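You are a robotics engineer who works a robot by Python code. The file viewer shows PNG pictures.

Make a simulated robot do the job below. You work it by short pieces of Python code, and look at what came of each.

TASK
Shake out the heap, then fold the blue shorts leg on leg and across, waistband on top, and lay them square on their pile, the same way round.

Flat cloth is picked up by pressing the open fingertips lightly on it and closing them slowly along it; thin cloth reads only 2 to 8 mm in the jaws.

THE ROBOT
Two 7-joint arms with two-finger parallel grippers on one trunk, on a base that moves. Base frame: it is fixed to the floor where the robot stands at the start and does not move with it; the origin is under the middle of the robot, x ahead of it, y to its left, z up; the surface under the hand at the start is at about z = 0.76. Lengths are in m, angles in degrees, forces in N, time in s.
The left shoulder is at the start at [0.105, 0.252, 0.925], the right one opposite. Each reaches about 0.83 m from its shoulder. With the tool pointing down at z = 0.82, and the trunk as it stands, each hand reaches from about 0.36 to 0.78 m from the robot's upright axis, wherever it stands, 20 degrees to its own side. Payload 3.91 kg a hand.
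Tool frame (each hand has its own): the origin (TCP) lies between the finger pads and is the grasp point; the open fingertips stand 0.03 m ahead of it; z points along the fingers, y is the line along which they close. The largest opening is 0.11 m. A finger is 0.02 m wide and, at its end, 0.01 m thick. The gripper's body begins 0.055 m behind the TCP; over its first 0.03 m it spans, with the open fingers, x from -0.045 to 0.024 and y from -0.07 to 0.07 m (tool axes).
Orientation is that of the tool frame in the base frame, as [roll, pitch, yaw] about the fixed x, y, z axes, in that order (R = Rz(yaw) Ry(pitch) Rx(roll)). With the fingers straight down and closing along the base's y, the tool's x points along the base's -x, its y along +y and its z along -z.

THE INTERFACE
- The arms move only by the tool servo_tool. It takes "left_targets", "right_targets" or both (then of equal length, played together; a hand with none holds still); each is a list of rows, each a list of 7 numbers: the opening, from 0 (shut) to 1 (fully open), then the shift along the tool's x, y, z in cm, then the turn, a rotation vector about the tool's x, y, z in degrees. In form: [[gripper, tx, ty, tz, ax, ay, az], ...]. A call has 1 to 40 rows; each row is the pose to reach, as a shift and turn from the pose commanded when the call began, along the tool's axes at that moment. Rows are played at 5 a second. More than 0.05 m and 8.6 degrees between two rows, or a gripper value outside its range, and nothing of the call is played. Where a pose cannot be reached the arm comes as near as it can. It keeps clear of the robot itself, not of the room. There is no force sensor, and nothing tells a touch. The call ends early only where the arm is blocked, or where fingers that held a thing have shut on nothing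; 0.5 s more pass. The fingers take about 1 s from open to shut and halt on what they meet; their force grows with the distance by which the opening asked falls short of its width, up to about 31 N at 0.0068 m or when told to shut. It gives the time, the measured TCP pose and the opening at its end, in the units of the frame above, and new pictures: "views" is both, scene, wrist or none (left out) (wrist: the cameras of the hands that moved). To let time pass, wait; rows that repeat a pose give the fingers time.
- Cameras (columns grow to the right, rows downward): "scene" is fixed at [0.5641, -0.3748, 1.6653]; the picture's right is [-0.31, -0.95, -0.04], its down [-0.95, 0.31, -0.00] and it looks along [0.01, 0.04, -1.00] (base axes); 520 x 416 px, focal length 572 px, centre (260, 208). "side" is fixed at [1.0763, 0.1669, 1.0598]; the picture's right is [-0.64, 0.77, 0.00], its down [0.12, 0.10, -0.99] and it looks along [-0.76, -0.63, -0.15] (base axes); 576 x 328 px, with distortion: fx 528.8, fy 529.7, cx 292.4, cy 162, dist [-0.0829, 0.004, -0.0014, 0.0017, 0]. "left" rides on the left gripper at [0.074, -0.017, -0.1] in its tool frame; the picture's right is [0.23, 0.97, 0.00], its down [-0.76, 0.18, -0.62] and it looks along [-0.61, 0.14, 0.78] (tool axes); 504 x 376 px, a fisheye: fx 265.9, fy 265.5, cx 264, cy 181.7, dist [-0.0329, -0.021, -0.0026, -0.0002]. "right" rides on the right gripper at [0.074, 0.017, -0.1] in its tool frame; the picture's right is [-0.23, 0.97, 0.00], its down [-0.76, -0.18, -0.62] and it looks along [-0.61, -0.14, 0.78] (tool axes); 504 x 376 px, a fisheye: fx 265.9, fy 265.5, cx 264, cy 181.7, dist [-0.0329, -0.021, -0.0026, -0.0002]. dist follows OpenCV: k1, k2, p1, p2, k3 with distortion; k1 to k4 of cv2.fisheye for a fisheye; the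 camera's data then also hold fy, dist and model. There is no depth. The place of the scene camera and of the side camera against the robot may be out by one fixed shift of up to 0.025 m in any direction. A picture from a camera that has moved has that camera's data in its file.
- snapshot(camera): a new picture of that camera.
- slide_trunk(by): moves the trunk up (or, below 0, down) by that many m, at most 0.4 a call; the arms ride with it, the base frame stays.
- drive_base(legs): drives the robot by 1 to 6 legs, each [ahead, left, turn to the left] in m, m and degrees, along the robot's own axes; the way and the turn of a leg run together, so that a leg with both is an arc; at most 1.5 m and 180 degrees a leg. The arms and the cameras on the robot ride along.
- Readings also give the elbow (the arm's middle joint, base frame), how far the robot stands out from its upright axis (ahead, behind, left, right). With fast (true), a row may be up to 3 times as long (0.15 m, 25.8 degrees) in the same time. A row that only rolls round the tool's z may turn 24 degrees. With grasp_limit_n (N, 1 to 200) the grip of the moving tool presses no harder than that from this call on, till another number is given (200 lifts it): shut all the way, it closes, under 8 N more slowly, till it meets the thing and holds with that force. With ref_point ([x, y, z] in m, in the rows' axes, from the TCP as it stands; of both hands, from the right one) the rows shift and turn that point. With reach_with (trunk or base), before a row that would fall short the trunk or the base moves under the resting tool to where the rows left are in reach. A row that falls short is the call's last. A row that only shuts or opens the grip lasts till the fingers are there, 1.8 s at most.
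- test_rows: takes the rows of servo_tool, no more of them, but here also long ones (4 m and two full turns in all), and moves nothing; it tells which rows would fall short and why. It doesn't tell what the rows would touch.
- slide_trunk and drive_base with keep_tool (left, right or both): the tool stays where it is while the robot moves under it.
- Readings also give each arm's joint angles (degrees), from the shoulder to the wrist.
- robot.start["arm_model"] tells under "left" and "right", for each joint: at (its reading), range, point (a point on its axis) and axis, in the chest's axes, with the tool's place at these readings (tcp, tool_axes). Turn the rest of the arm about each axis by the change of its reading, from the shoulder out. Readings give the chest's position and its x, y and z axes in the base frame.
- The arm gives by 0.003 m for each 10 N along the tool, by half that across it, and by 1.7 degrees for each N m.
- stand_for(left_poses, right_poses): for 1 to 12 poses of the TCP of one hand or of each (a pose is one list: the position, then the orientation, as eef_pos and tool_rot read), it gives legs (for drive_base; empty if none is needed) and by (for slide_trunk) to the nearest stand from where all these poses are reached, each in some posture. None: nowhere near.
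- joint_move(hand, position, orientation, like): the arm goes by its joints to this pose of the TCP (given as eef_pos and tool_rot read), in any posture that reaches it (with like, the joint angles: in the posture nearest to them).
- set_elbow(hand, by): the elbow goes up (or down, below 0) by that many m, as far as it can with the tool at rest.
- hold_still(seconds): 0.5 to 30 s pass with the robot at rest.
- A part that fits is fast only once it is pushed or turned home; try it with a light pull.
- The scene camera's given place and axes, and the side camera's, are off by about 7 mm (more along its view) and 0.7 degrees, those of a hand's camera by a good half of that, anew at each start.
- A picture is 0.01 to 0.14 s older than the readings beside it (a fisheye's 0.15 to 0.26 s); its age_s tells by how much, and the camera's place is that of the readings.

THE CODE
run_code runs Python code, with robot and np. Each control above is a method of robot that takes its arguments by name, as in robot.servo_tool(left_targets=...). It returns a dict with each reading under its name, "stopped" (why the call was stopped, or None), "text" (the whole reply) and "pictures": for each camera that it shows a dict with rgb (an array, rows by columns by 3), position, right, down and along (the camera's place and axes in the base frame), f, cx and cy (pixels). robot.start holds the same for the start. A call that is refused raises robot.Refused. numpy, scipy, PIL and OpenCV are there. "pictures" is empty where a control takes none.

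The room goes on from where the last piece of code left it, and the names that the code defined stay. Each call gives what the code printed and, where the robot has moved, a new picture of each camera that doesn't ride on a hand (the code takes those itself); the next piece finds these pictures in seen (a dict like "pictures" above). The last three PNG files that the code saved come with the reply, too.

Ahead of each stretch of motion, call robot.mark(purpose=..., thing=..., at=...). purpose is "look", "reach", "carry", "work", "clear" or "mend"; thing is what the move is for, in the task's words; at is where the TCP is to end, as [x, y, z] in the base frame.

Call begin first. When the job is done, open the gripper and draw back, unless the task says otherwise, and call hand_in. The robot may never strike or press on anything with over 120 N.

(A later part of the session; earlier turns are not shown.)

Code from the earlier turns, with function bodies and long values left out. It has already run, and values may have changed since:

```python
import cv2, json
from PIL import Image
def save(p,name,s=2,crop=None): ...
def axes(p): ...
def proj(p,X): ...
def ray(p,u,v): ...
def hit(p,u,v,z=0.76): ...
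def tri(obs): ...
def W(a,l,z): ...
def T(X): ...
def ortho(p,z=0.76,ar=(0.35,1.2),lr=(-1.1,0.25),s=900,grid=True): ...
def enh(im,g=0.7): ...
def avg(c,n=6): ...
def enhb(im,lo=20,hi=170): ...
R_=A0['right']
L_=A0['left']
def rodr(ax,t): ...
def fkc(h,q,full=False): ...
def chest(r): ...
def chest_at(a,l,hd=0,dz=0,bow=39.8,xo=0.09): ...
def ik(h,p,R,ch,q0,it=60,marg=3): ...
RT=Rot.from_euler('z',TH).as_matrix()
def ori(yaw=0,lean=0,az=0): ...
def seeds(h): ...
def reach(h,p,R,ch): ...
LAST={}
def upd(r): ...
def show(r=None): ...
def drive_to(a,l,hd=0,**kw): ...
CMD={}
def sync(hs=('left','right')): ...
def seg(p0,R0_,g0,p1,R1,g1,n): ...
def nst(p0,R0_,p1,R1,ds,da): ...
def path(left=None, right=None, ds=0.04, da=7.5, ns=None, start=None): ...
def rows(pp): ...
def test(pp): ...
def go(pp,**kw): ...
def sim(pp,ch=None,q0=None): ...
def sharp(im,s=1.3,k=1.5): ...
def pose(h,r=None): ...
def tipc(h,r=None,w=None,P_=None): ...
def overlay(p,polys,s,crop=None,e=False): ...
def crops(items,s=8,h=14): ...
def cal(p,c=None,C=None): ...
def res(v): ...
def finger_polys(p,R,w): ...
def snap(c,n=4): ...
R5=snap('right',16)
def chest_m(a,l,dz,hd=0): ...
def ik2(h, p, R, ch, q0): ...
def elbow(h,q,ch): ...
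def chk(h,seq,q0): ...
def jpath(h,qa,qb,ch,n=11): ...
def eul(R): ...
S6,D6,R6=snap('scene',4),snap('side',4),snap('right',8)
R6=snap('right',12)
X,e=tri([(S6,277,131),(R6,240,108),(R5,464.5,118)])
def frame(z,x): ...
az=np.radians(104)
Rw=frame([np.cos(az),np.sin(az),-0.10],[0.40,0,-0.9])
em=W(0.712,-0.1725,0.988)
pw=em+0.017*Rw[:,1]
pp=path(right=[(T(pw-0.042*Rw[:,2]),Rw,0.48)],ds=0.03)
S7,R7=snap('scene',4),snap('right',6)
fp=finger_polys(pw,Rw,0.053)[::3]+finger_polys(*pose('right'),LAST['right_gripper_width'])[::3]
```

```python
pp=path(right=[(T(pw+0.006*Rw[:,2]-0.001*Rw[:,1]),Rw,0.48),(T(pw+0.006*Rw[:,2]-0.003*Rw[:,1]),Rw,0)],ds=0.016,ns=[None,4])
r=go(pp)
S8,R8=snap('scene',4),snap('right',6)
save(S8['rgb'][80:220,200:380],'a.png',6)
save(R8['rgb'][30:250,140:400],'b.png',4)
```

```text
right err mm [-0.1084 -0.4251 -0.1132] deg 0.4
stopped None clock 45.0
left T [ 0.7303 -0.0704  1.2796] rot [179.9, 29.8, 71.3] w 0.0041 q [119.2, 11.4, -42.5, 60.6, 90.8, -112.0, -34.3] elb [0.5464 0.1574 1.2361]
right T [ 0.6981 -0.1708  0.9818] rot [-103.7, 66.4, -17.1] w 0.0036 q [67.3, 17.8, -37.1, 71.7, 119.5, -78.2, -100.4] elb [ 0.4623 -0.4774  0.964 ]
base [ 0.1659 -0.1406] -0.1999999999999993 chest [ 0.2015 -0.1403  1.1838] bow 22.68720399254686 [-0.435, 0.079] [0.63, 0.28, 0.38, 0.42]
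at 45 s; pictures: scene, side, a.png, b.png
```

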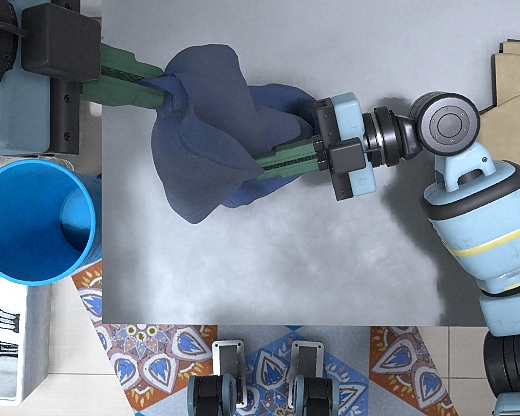

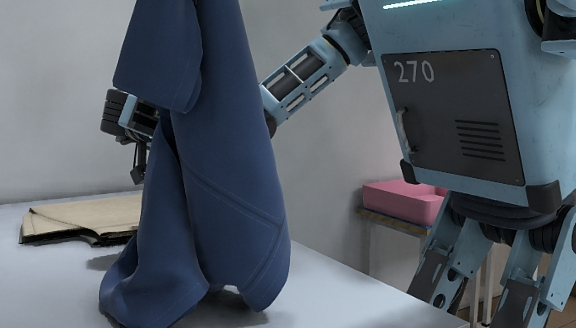

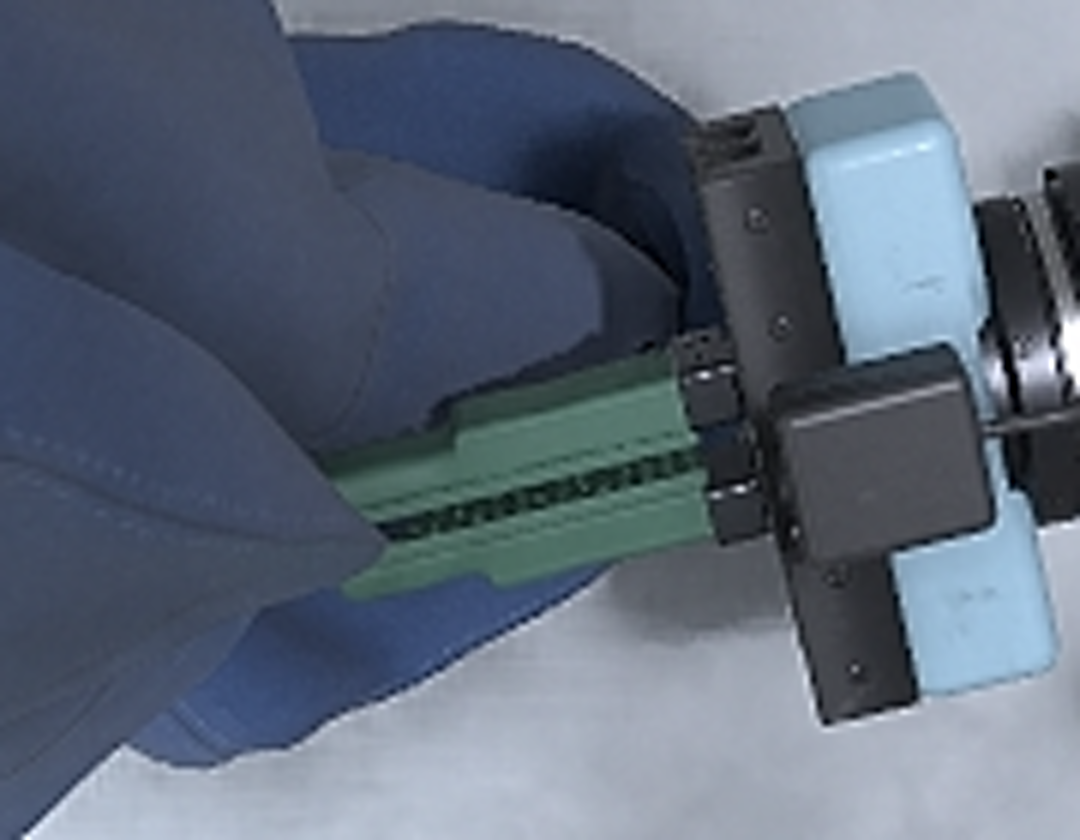

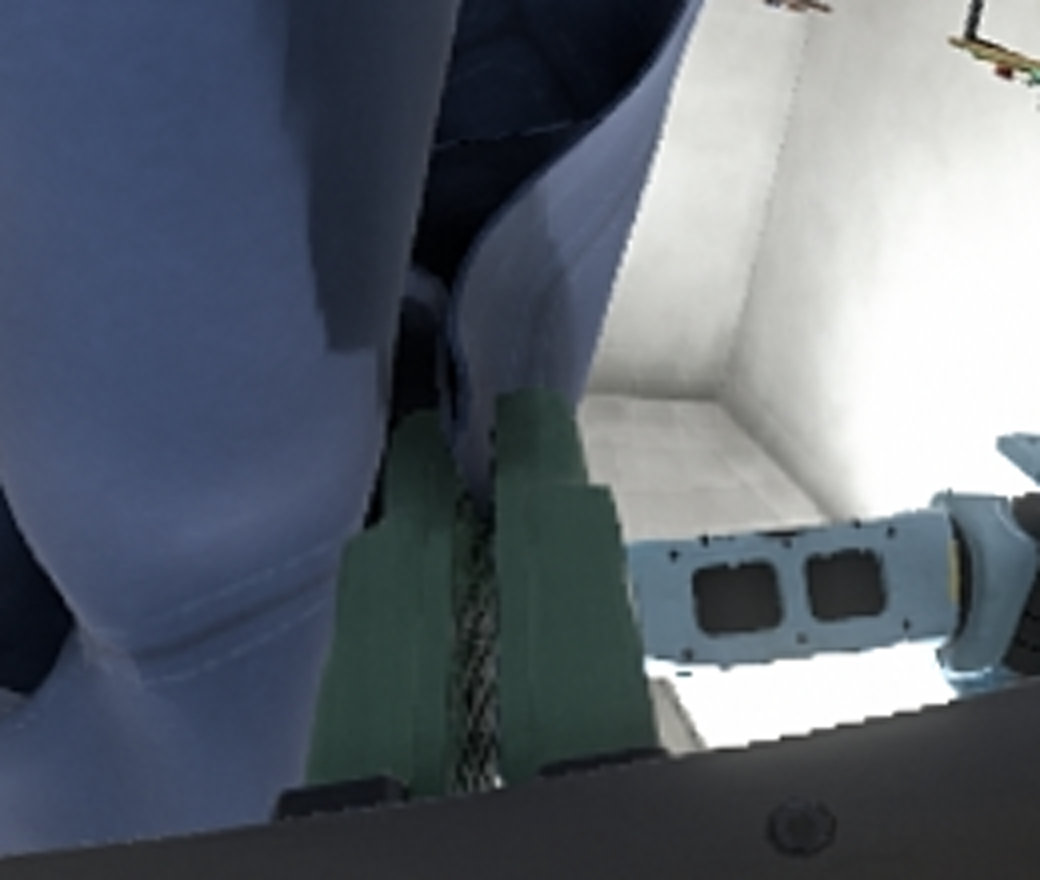

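```python
def lo(h,inw=30,fwd=0):
    # pads in the garment's plane, leaning inward along the table and tipped forward
    s=-1 if h=='left' else 1
    return RT@rodr([0,-1,0],np.radians(fwd))@RT.T@ori(90*s,inw,90*s)
pp=path(left=[((0.73,-0.04,1.29),lo('left',32,8),0),((0.73,0.0,1.31),lo('left',35,15),0)],
        right=[((0.71,-0.28,1.12),lo('right',55,5),0),((0.73,-0.335,1.255),lo('right',28,15),0)],ds=0.03)
sim(pp);test(pp)
robot.mark(purpose='work',thing='spread the blue shorts between both hands to shake them out',at=list(W(0.73,-0.335,1.33)))
r=go(pp)
if not r['stopped']:
    r=upd(robot.slide_trunk(by=0.07));sync();show()
S9,R9,L9,D9=snap('scene',3),snap('right',3),snap('left',3),snap('side',3)
save(R9,'a.png',2);save(L9,'b.png',2)
```

```text
left max err 0.0001 at 6 q end [ 116.   23.  -37.   74.   89. -107.  -41.]
right max err 0.0000 at 0 q end [ 117.   35.  -51.   81.   96. -101.  -44.]
11 rows: every row is in reach
left err mm [-0.9683  0.1245  1.2   ] deg 0.4
right err mm [ 0.1868 -0.3623 -0.7   ] deg 0.4
stopped None clock 47.7
left T [0.729  0.0001 1.3112] rot [161.9, 34.0, 61.4] w 0.0041 q [121.1, 27.5, -47.5, 73.8, 97.9, -100.4, -40.7] elb [0.5203 0.2449 1.2399]
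right T [ 0.7302 -0.3354  1.2543] rot [-163.4, 27.2, -100.9] w 0.0036 q [116.6, 35.3, -50.6, 80.6, 96.2, -101.4, -44.0] elb [ 0.5016 -0.5667  1.214 ]
base [ 0.1658 -0.1405] -0.1999999999999993 chest [ 0.2014 -0.1402  1.1836] bow 22.71825795299996 [-0.435, 0.079] [0.61, 0.28, 0.47, 0.51]
stopped None clock 49.1
left T [ 0.7325 -0.0005  1.3783] rot [162.0, 33.9, 61.5] w 0.0041 q [103.6, 16.8, -32.7, 61.3, 80.6, -108.5, -49.6] elb [0.5002 0.1916 1.2999]
right T [ 0.734  -0.3351  1.3211] rot [-163.3, 27.2, -100.8] w 0.0036 q [98.0, 24.8, -36.7, 68.9, 80.6, -108.9, -52.2] elb [ 0.4876 -0.5153  1.2681]
base [ 0.1659 -0.1406] -0.1999999999999993 chest [ 0.1608 -0.1401  1.2552] bow 9.55533141984809 [-0.505, 0.009] [0.61, 0.28, 0.41, 0.45]
at 51 s; pictures: scene, side, a.png, b.png
```

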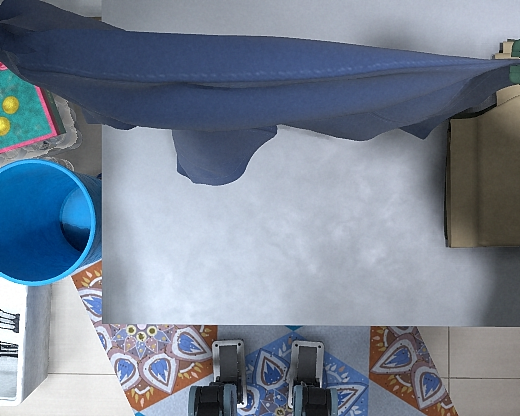

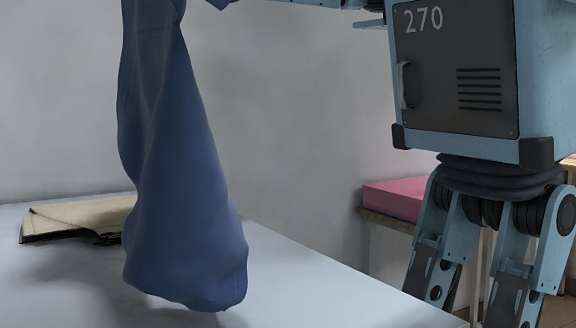

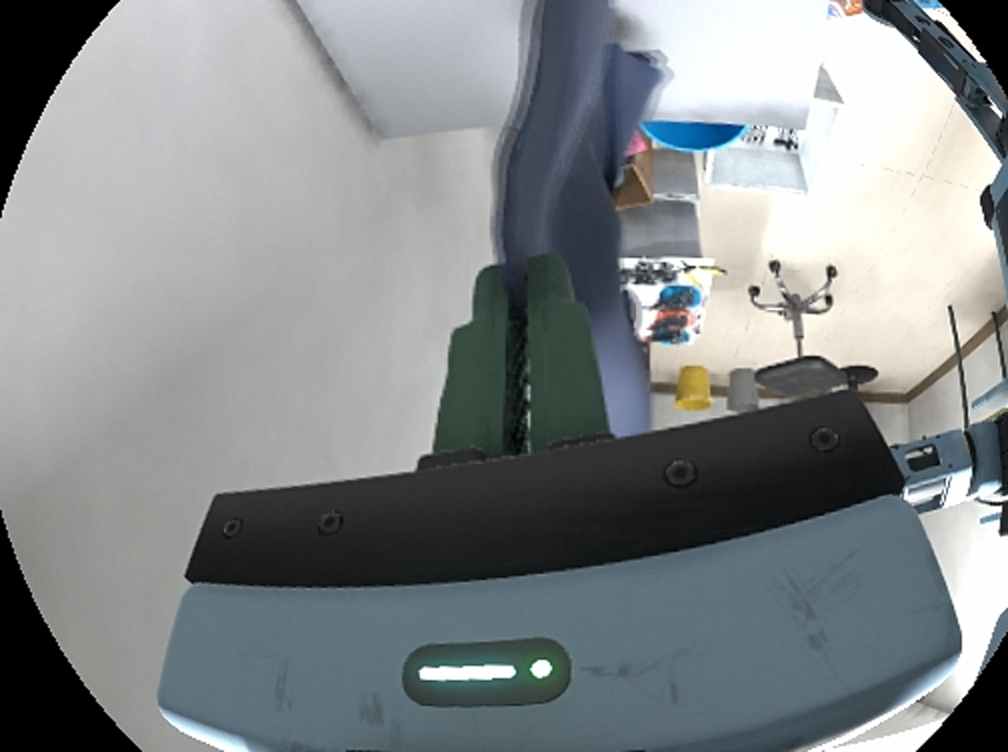

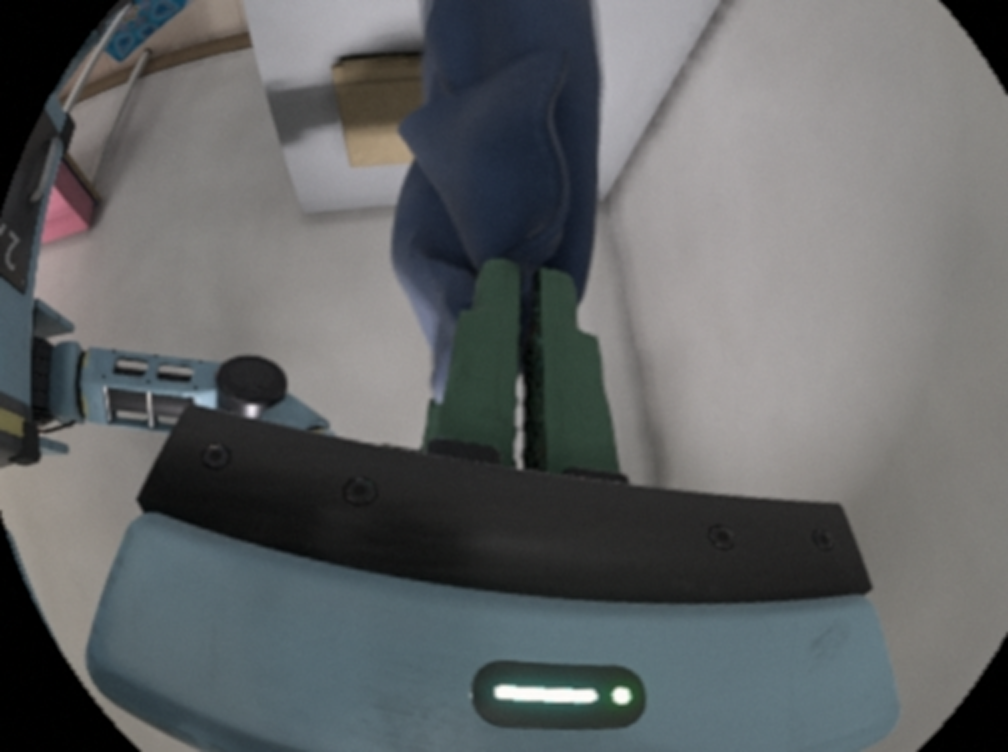

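```python
S9,R9,L9,D9=snap('scene',4),snap('right',6),snap('left',10),snap('side',6)
save(enhb(S9['rgb'][0:200],10,130),'a.png',2.8)
save(enhb(sharp(L9['rgb'])[0:230,170:330],10,110),'b.png',5)
save(enhb(D9['rgb'][:,80:290],5,110),'c.png',3.5)
```

```text
at 56 s; pictures: a.png, b.png, c.png
```

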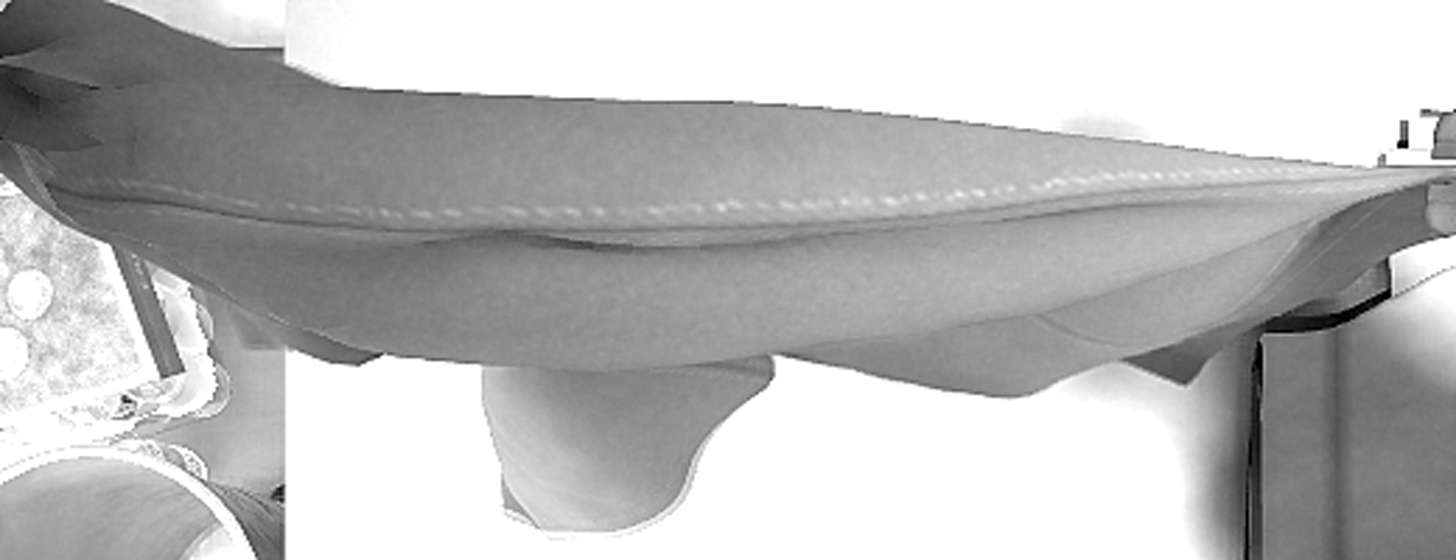

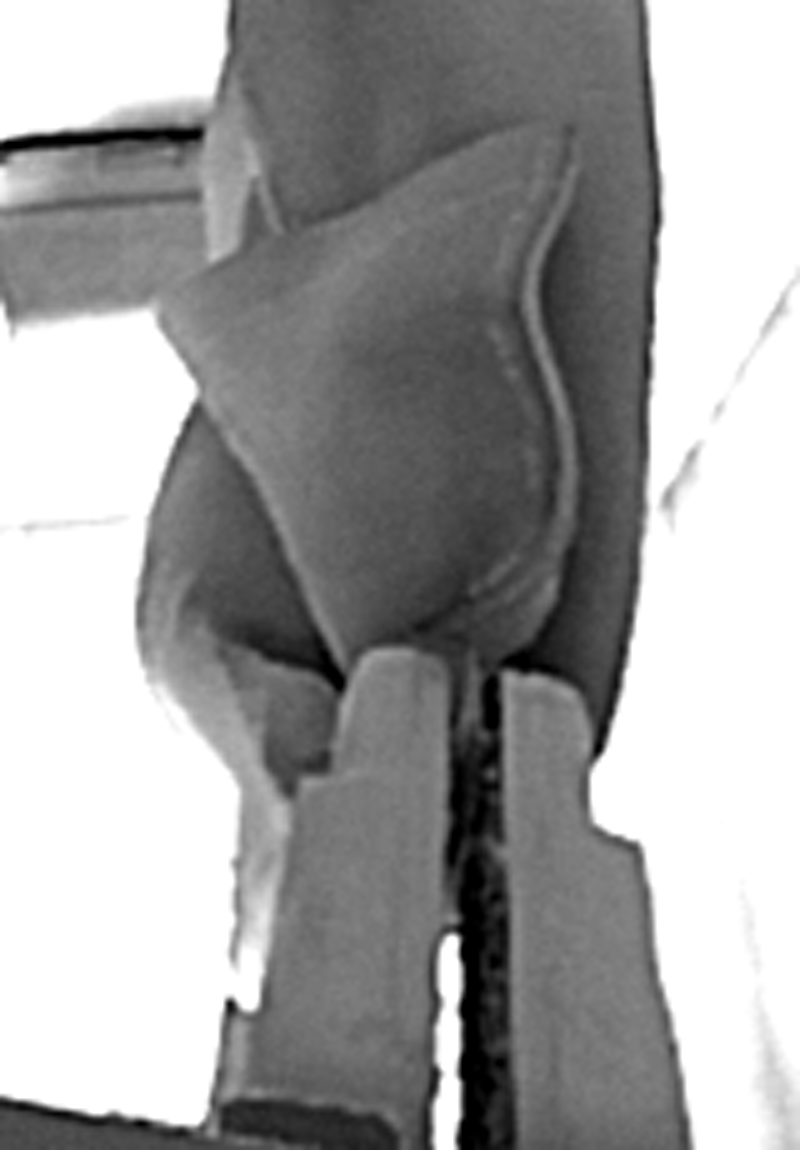

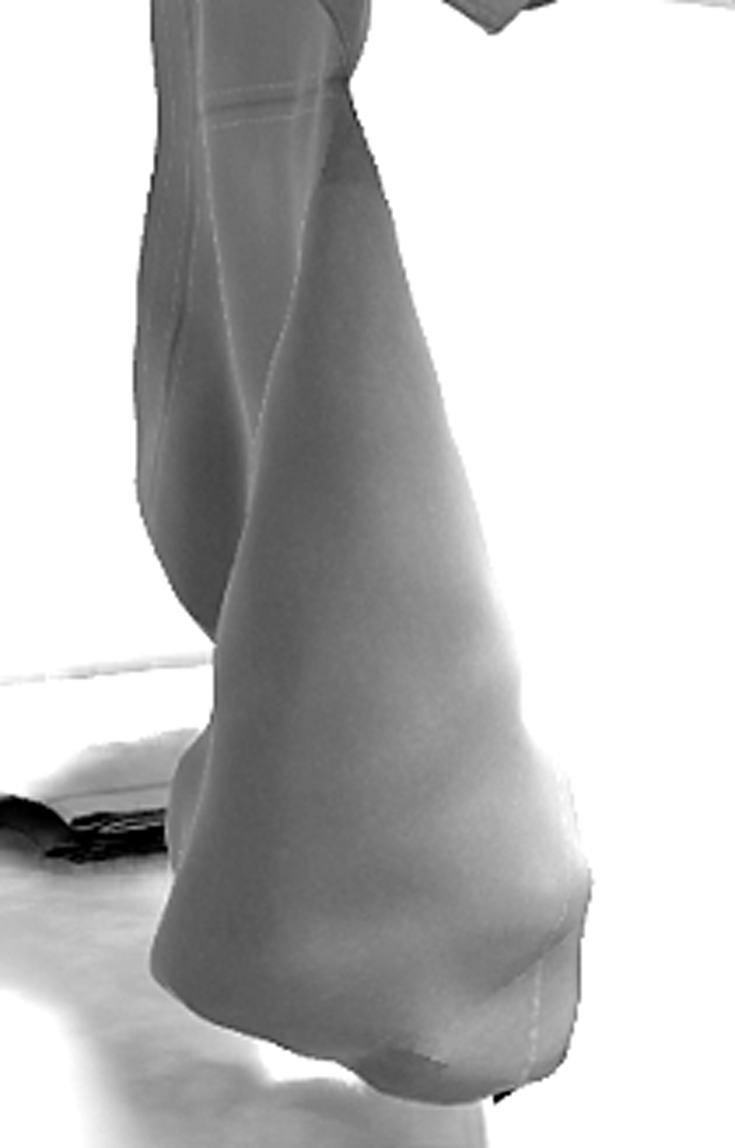

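```python
print('touch',T(hit(D9,224,314,0.762)))
def both(a,l,z,fwd,dz=0.04,sep=0.33,inl=35,inr=28,da=0.0):
    return ((a+da,l,z+dz),lo('left',inl,fwd),0),((a,l-sep,z),lo('right',inr,fwd),0)
def bpath(ws,**kw): return path(left=[w[0] for w in ws],right=[w[1] for w in ws],**kw)
up=both(0.71,0.0,1.385,28)
A_=both(0.765,0.0,1.42,38);B_=both(0.655,0.0,1.36,24)
pp0=bpath([up],ds=0.03)
ws=[A_,A_,B_,B_,A_,B_,A_,B_,A_,A_,B_,B_,up,up]
pp=bpath([up]+ws,ns=[3]+[1]*len(ws));sim(pp);test(pp)
```

```text
touch [ 0.7054 -0.0774  0.762 ]
left max err 0.0001 at 3 q end [ 103.   17.  -26.   73.   74. -109.  -50.]
right max err 0.0002 at 13 q end [  99.   24.  -30.   79.   75. -109.  -51.]
17 rows: every row is in reach
at 56 s; pictures: scene, side
```

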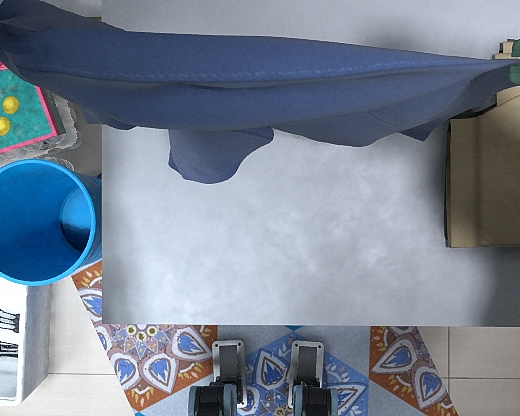

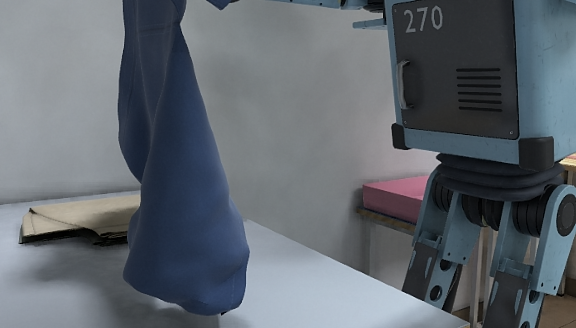

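```python
A_=both(0.765,0.0,1.43,40);B_=both(0.66,0.0,1.345,22)
ws=[A_,A_,B_,B_]*3+[up,up]
pp=bpath([up]+ws,ns=[3]+[1]*len(ws));test(pp)
robot.mark(purpose='work',thing='shake out the blue shorts',at=list(W(0.71,0.0,1.425)))
r=go(pp,fast=True)
r=upd(robot.hold_still(seconds=1.5))
S10,R10,L10,D10=snap('scene',1),snap('right',1),snap('left',1),snap('side',1)
save(R10,'a.png',2);save(L10,'b.png',2)
```

```text
17 rows: every row is in reach
left err mm [-4.2109  0.2968  2.9   ] deg 0.1
right err mm [-4.3174  0.1867  3.7   ] deg 0.2
stopped None clock 60.5
left T [0.7058 0.0003 1.4279] rot [147.1, 30.5, 53.4] w 0.0041 q [108.1, 24.0, -40.7, 72.2, 86.4, -99.5, -48.3] elb [0.4823 0.2289 1.324 ]
right T [ 0.7057 -0.3298  1.3887] rot [-149.0, 24.3, -94.5] w 0.0036 q [105.4, 31.1, -44.1, 78.6, 85.6, -100.5, -49.4] elb [ 0.4676 -0.5474  1.3072]
base [ 0.1657 -0.1406] -0.1999999999999993 chest [ 0.1568 -0.14    1.256 ] bow 9.114038691076091 [-0.505, 0.009] [0.58, 0.28, 0.45, 0.49]
at 63 s; pictures: scene, side, a.png, b.png
```

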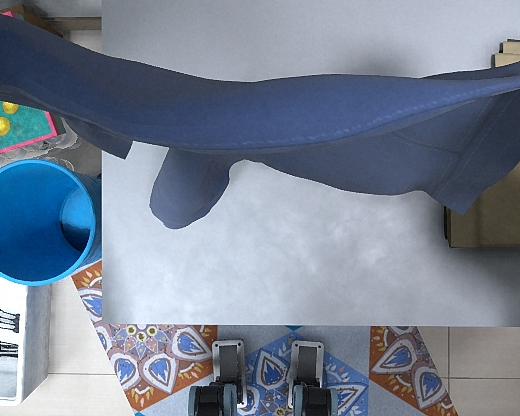

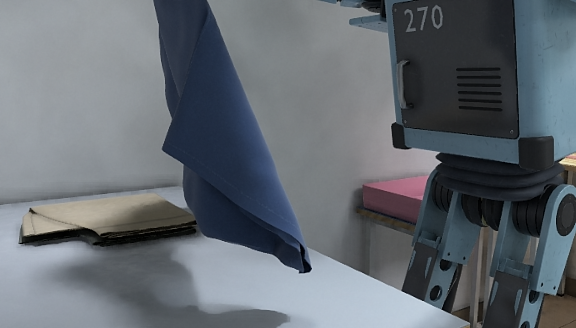

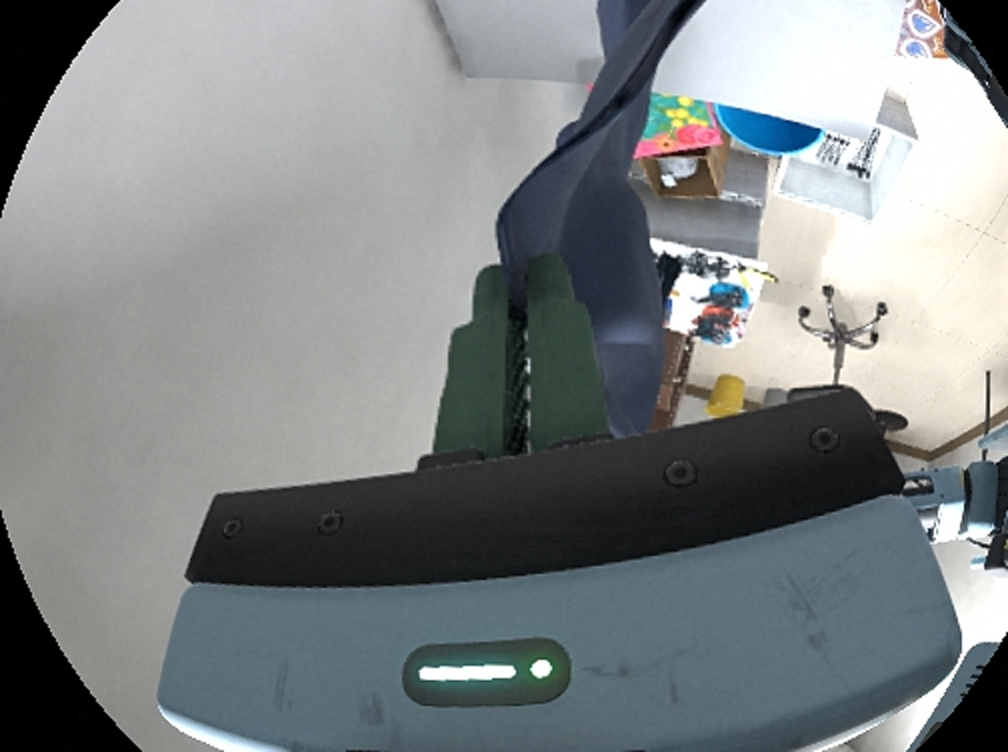

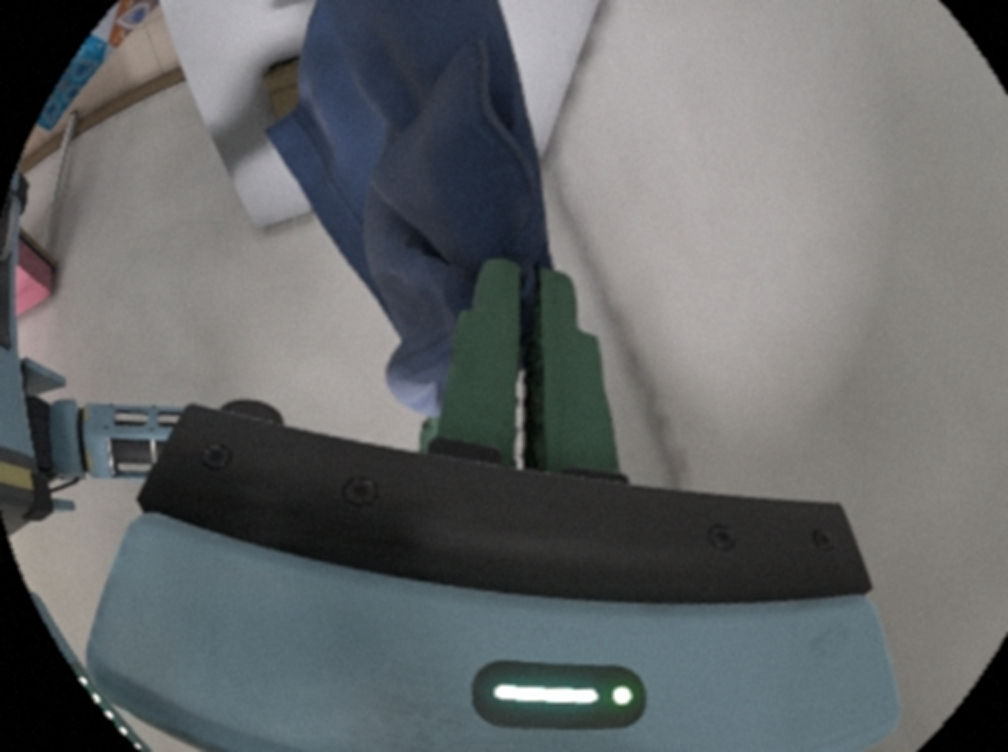

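```python
r=upd(robot.hold_still(seconds=4))
fr=[snap('side',1) for i in range(8)]
Image.fromarray(np.vstack([np.hstack([f['rgb'][:,40:360] for f in fr[i:i+4]]) for i in(0,4)])).save('a.png')
S10,R10,L10=snap('scene',1),snap('right',1),snap('left',1)
save(R10,'b.png',2);save(L10,'c.png',2)
```

```text
at 72 s; pictures: scene, side, a.png, b.png, c.png
```

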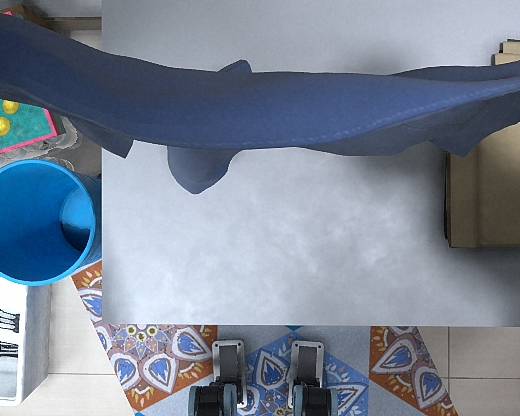

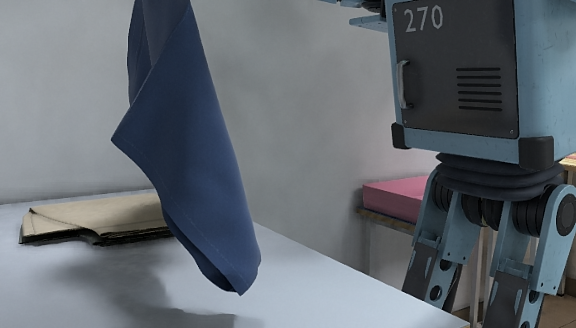

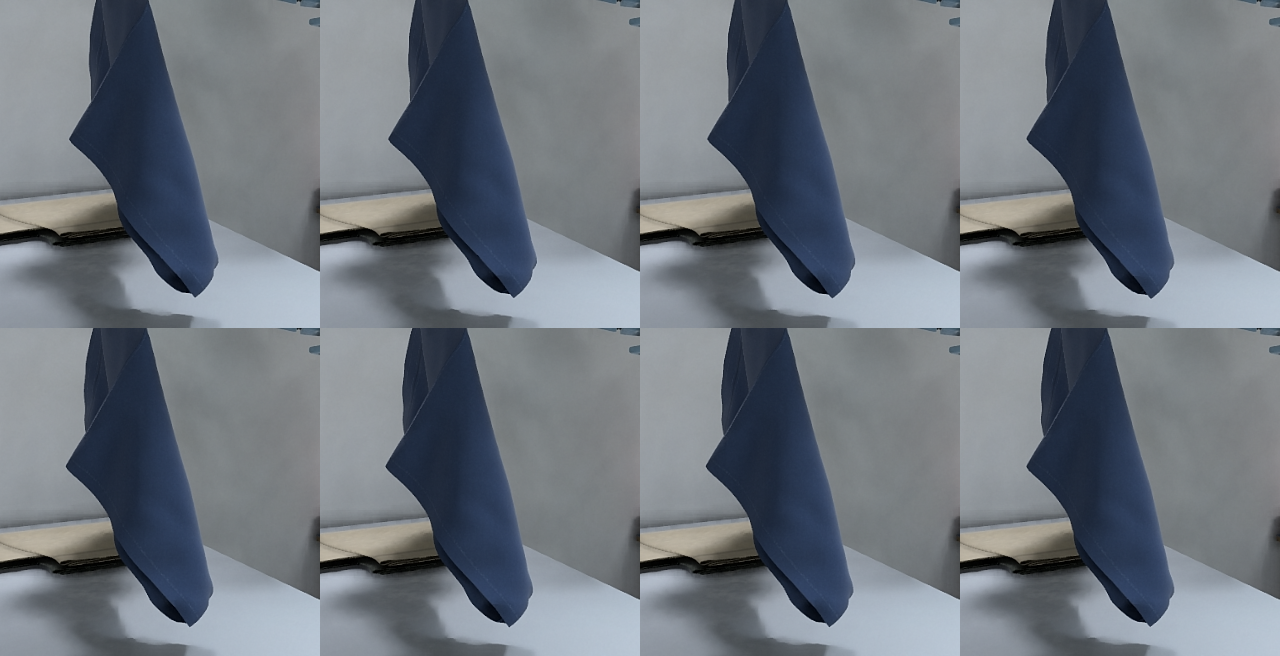

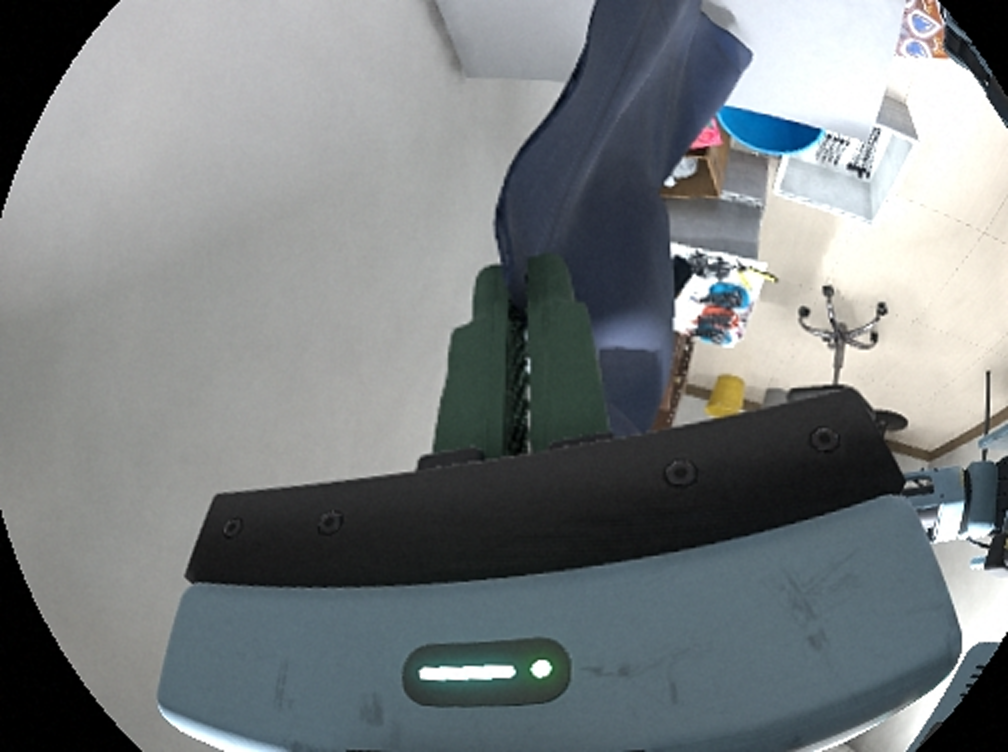

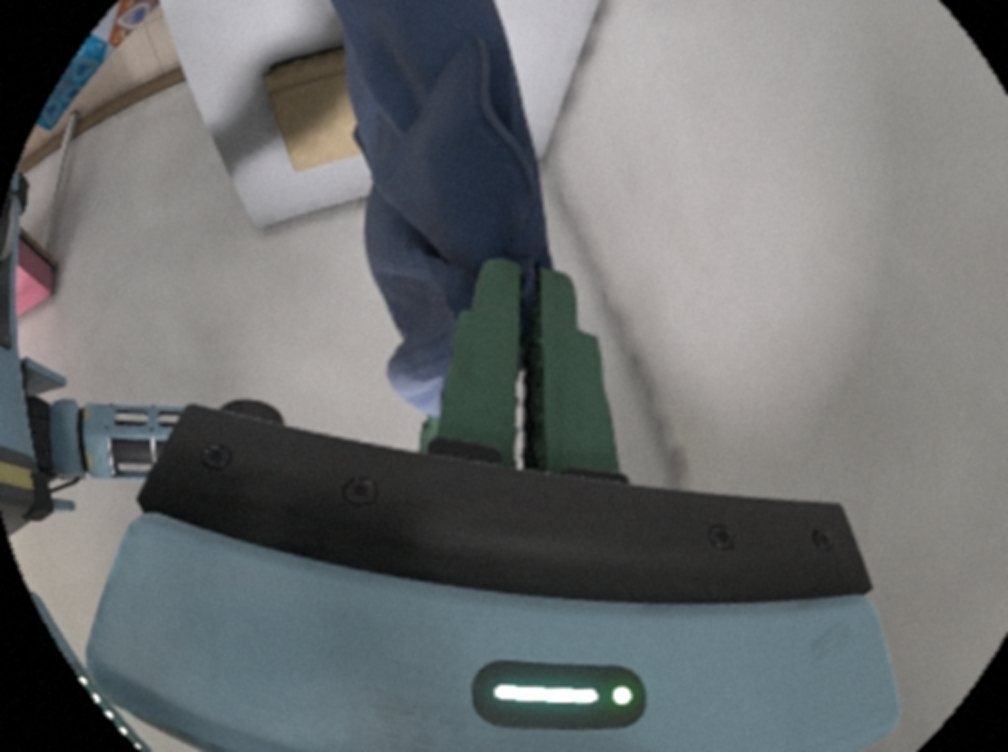

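```python
S10,D10,R10,L10=snap('scene',1),snap('side',1),snap('right',1),snap('left',1)
Image.fromarray(np.hstack([cv2.resize(enhb(D10['rgb'][:,80:290],5,110),None,fx=2.6,fy=2.6)[:832],cv2.resize(enhb(R10['rgb'][:208,220:420],5,150),None,fx=4,fy=4)])).save('a.png')
save(enhb(S10['rgb'][0:230],10,130),'b.png',2.8)
for n_,o in(('inner',[(S10,245,60),(D10,111,139)]),('outer',[(S10,195,193),(D10,241,296)])):
    X,e=tri(o);print(n_,T(X),e)
```

```text
inner [ 0.8182 -0.1353  0.9863] [array([-0.1,  0.4]), array([-0.4, -0.1])]
outer [ 0.6791 -0.0527  0.7906] [array([ 3.5, -7.3]), array([10. , -0.9])]
at 73 s; pictures: a.png, b.png
```

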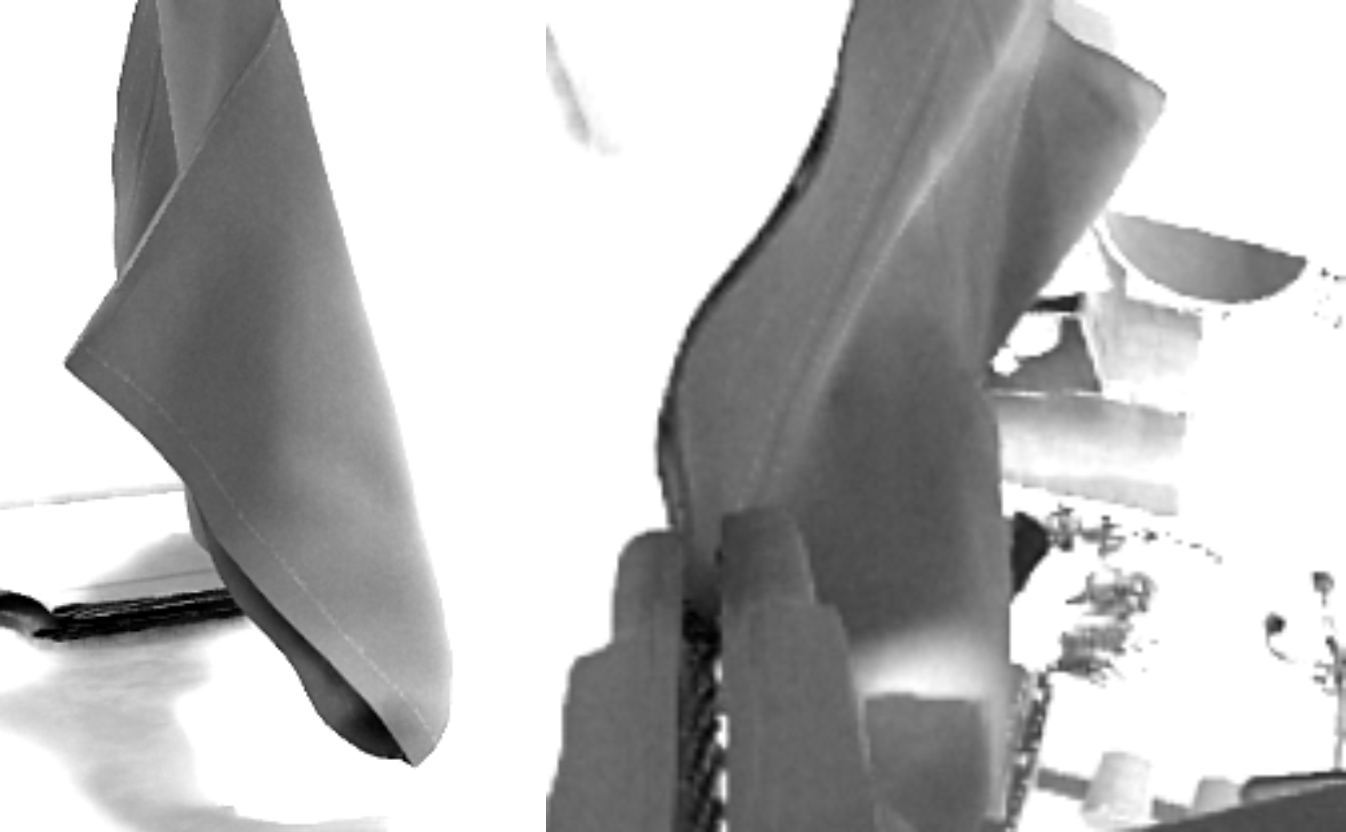

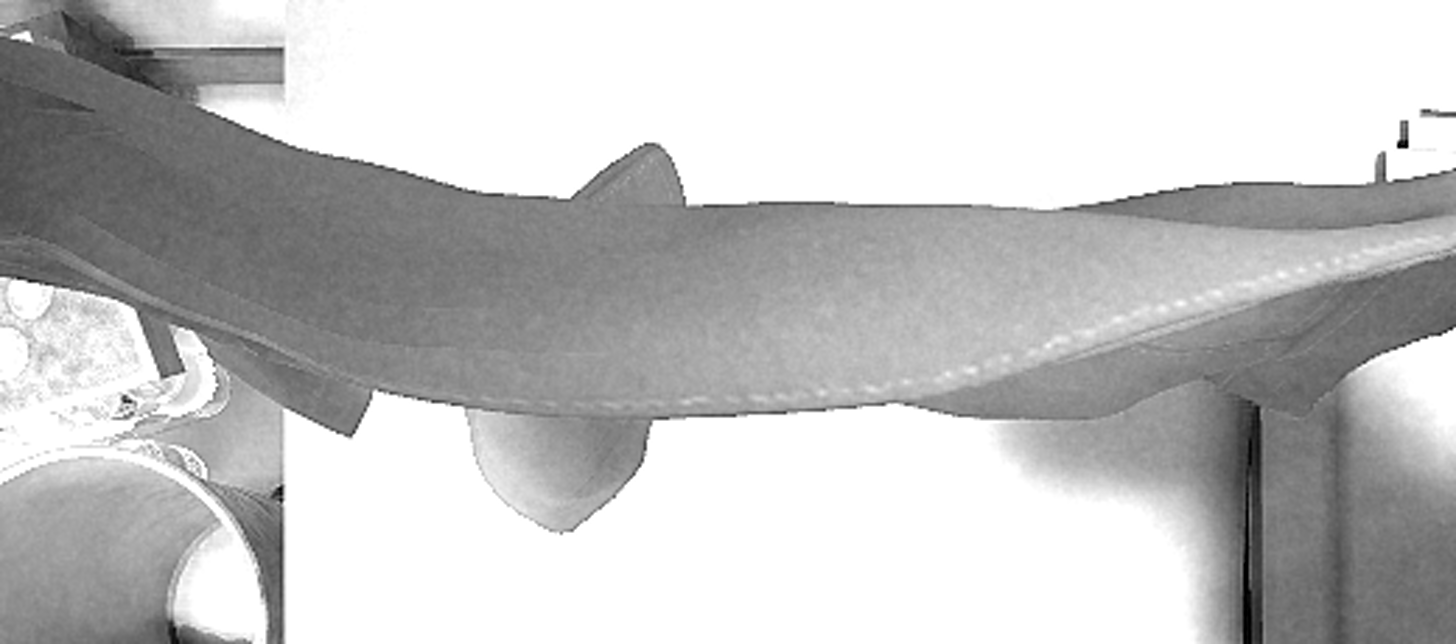

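```python
X,e=tri([(cal(R_),312,28),(cal(L_),232,15)]);print('leg foot',T(X),e)
X,e=tri([(S10,237,386),(D10,490,280)]);print('knee?',T(X),e)
print('knee',[T(hit(S10,237,386,z)) for z in(0.45,0.55,0.65)],'toe',T(hit(S10,228,340,0.03)))
def chain(rowsAZ,L=0.61,N=20,mu=0.6,Tend=None,damp=0.5):
    dt=0.002;seg_=L/N;m=np.interp(np.arange(N+1)*seg_,[0,0.37,L],[1,1,0.15]);w=1/m;w[0]=0
    R_=np.array(rowsAZ);tt=np.arange(len(R_))*0.2
    x=np.stack([np.full(N+1,R_[0,0]),R_[0,1]-np.arange(N+1)*seg_],1);v=np.zeros_like(x);h=R_[0].copy();h2=h.copy();out=[]
    for k in range(int((Tend or tt[-1]+1)/dt)):
        t=k*dt;c=np.array([np.interp(t,tt,R_[:,0]),np.interp(t,tt,R_[:,1])]);h2+=(c-h2)*dt/0.06;h+=(h2-h)*dt/0.06
        v[:,1]-=9.81*dt;v*=1-damp*dt;p=x+v*dt;p[0]=h;pen=np.zeros(N+1)
        for it in range(12):
            for s in(0,1):
                i=np.arange(s,N,2);d=p[i+1]-p[i];n=np.linalg.norm(d,axis=1,keepdims=True);c_=(n-seg_)*d/n/(w[i]+w[i+1])[:,None]
                p[i]+=c_*w[i][:,None];p[i+1]-=c_*w[i+1][:,None]
            q=np.maximum(0.765-p[:,1],0);p[:,1]+=q;pen+=q
            if it%4==3:
                dx=p[:,0]-x[:,0];p[:,0]-=np.sign(dx)*np.minimum(np.abs(dx),mu*pen);pen[:]=0
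        v=(p-x)/dt;x=p
        if k%50==0: out.append(x.copy())
    return out
def draw(o,name):
    im=np.full((800,1000,3),255,np.uint8)
    for i,x in enumerate(o):
        col=tuple(int(c) for c in cv2.applyColorMap(np.uint8([[i*255/len(o)]]),cv2.COLORMAP_JET)[0,0]*0.8)
        cv2.polylines(im,[np.stack([(x[:,0]-0.3)*1000,(1.5-x[:,1])*1000],1).astype(np.int32)],False,col,1)
    for g in np.arange(0.4,1.3,0.1): cv2.putText(im,'%.1f'%g,(int((g-0.3)*1000)-10,770),0,0.5,(0,0,0),1)
    Image.fromarray(im).save(name)
tr=[(0.72,1.39),(0.76,1.39),(0.86,1.39),(0.93,1.37),(0.93,1.30),(0.88,1.21),(0.80,1.12),(0.72,1.03),(0.66,0.96),(0.61,0.90),(0.57,0.85),(0.54,0.82),(0.51,0.80)]
o=chain(tr);draw(o,'a.png');print([np.round(x[-1],2) for x in o[::2]])
```

```text
leg foot [ 0.4889 -0.0777 -0.0795] [array([-0. , -2.8]), array([-1.3,  2.5])]
knee? [ 0.3061 -0.0599  0.7147] [array([-28.2,  27.5]), array([-39.2,   6.1])]
knee [array([ 0.2697, -0.0862,  0.45  ]), array([ 0.3009, -0.0939,  0.55  ]), array([ 0.332 , -0.1015,  0.65  ])] toe [ 0.2696 -0.028   0.03  ]
[array([0.72, 0.78]), array([0.72, 0.78]), array([0.72, 0.79]), array([0.74, 0.79]), array([0.87, 0.77]), array([0.99, 0.77]), array([1.  , 0.76]), array([0.94, 0.76]), array([0.92, 0.76]), array([0.92, 0.76]), array([0.92, 0.76]), array([0.92, 0.76]), array([0.92, 0.76]), array([0.92, 0.76]), array([0.92, 0.76]), array([0.92, 0.76]), array([0.92, 0.76])]
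at 73 s; pictures: a.png
```

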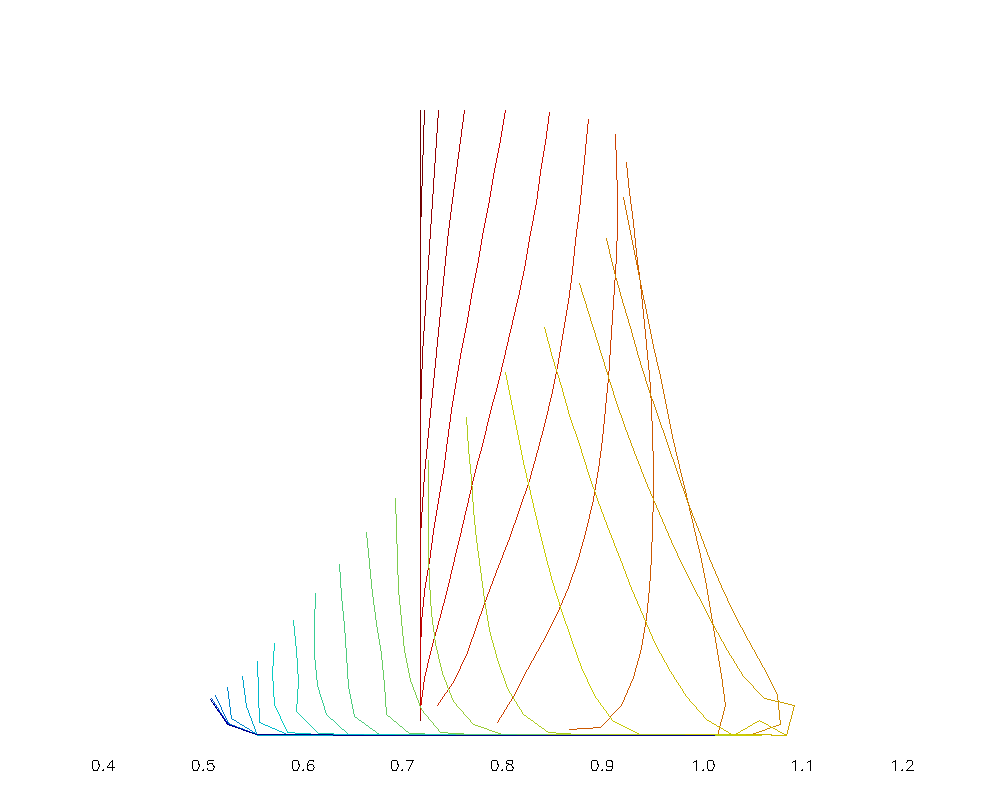

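```python
tr=[(0.718,1.39),(0.75,1.41),(0.84,1.425),(0.92,1.425),(0.925,1.40),(0.915,1.31),(0.87,1.21),(0.80,1.12),(0.74,1.04),(0.68,0.97),(0.63,0.91),(0.59,0.86),(0.56,0.82),(0.54,0.79)]
for dm,mu in((0.3,0.5),(1.5,0.9)):
    o=chain(tr,damp=dm,mu=mu);print([tuple(np.round(x[-1],2)) for x in o[4:20]],o[-1][-1])
draw(o,'a.png')
ls=[-0.33,-0.315,-0.29,-0.27,-0.265,-0.275,-0.31,-0.35,-0.375,-0.385,-0.385,-0.385,-0.385,-0.385]
fw=[28,36,50,62,64,58,50,44,38,34,32,30,30,30]
def lay_rows(tr,ls,fw):
    L_,R__=[],[]
    for i,((a,z),l,f) in enumerate(zip(tr,ls,fw)):
        if i==0: continue
        s=np.clip((1.25-z)/0.46,0,1);d=0.02+0.012*min(1,i/3)
        Rl,Rr=lo('left',33,f),lo('right',27,f)
        tl_=W(a-0.036*s,l+0.312,z+d*(1-s));tr_=W(a+0.036*s,l+0.013,z-d*(1-s))
        L_.append((T(tl_-0.03*Rl[:,2]),Rl,0));R__.append((T(tr_-0.03*Rr[:,2]),Rr,0))
    return path(left=L_,right=R__,ns=[1]*len(L_))
pp=lay_rows(tr,ls,fw);sim(pp);test(pp)
for h in pp:
    P_=np.array([CMD[h][0]]+[p for p,_,_ in pp[h]]);print(np.round(np.linalg.norm(np.diff(P_,axis=0),axis=1),3),T(P_[-1]))
```

```text
[(np.float64(0.72), np.float64(0.81)), (np.float64(0.72), np.float64(0.82)), (np.float64(0.73), np.float64(0.83)), (np.float64(0.79), np.float64(0.83)), (np.float64(0.88), np.float64(0.81)), (np.float64(1.01), np.float64(0.79)), (np.float64(1.14), np.float64(0.8)), (np.float64(1.19), np.float64(0.79)), (np.float64(1.18), np.float64(0.77)), (np.float64(1.15), np.float64(0.77)), (np.float64(1.13), np.float64(0.76)), (np.float64(1.1), np.float64(0.76)), (np.float64(1.08), np.float64(0.76)), (np.float64(1.07), np.float64(0.76)), (np.float64(1.07), np.float64(0.76)), (np.float64(1.07), np.float64(0.76))] [1.076 0.765]
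[(np.float64(0.72), np.float64(0.81)), (np.float64(0.72), np.float64(0.82)), (np.float64(0.73), np.float64(0.83)), (np.float64(0.77), np.float64(0.83)), (np.float64(0.84), np.float64(0.82)), (np.float64(0.93), np.float64(0.79)), (np.float64(1.02), np.float64(0.77)), (np.float64(1.0), np.float64(0.79)), (np.float64(1.01), np.float64(0.77)), (np.float64(1.01), np.float64(0.77)), (np.float64(1.0), np.float64(0.76)), (np.float64(1.0), np.float64(0.76)), (np.float64(1.0), np.float64(0.76)), (np.float64(1.0), np.float64(0.76)), (np.float64(1.0), np.float64(0.76)), (np.float64(1.0), np.float64(0.76))] [0.9995 0.765 ]
left max err 0.0086 at 2 q end [ 26.  42. -64. 116.  20. -43. -29.]
right max err 0.0002 at 1 q end [ 28.  57. -55. 107.  50. -34. -53.]
13 rows: left hand would fall short: row 3 (row 3: the arm is stretched; short by 0.009 m and 1.0 degrees; another posture of the arm reaches the last pose; with reach_with the robot looks for a place from which the rows are in reach)
[0.041 0.09  0.08  0.027 0.089 0.115 0.127 0.109 0.098 0.083 0.068 0.054 0.039] [ 0.4914 -0.0567  0.8118]
[0.036 0.089 0.08  0.027 0.089 0.108 0.11  0.093 0.084 0.071 0.058 0.046 0.033] [ 0.5626 -0.3856  0.8131]
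at 73 s; pictures: scene, side, a.png
```

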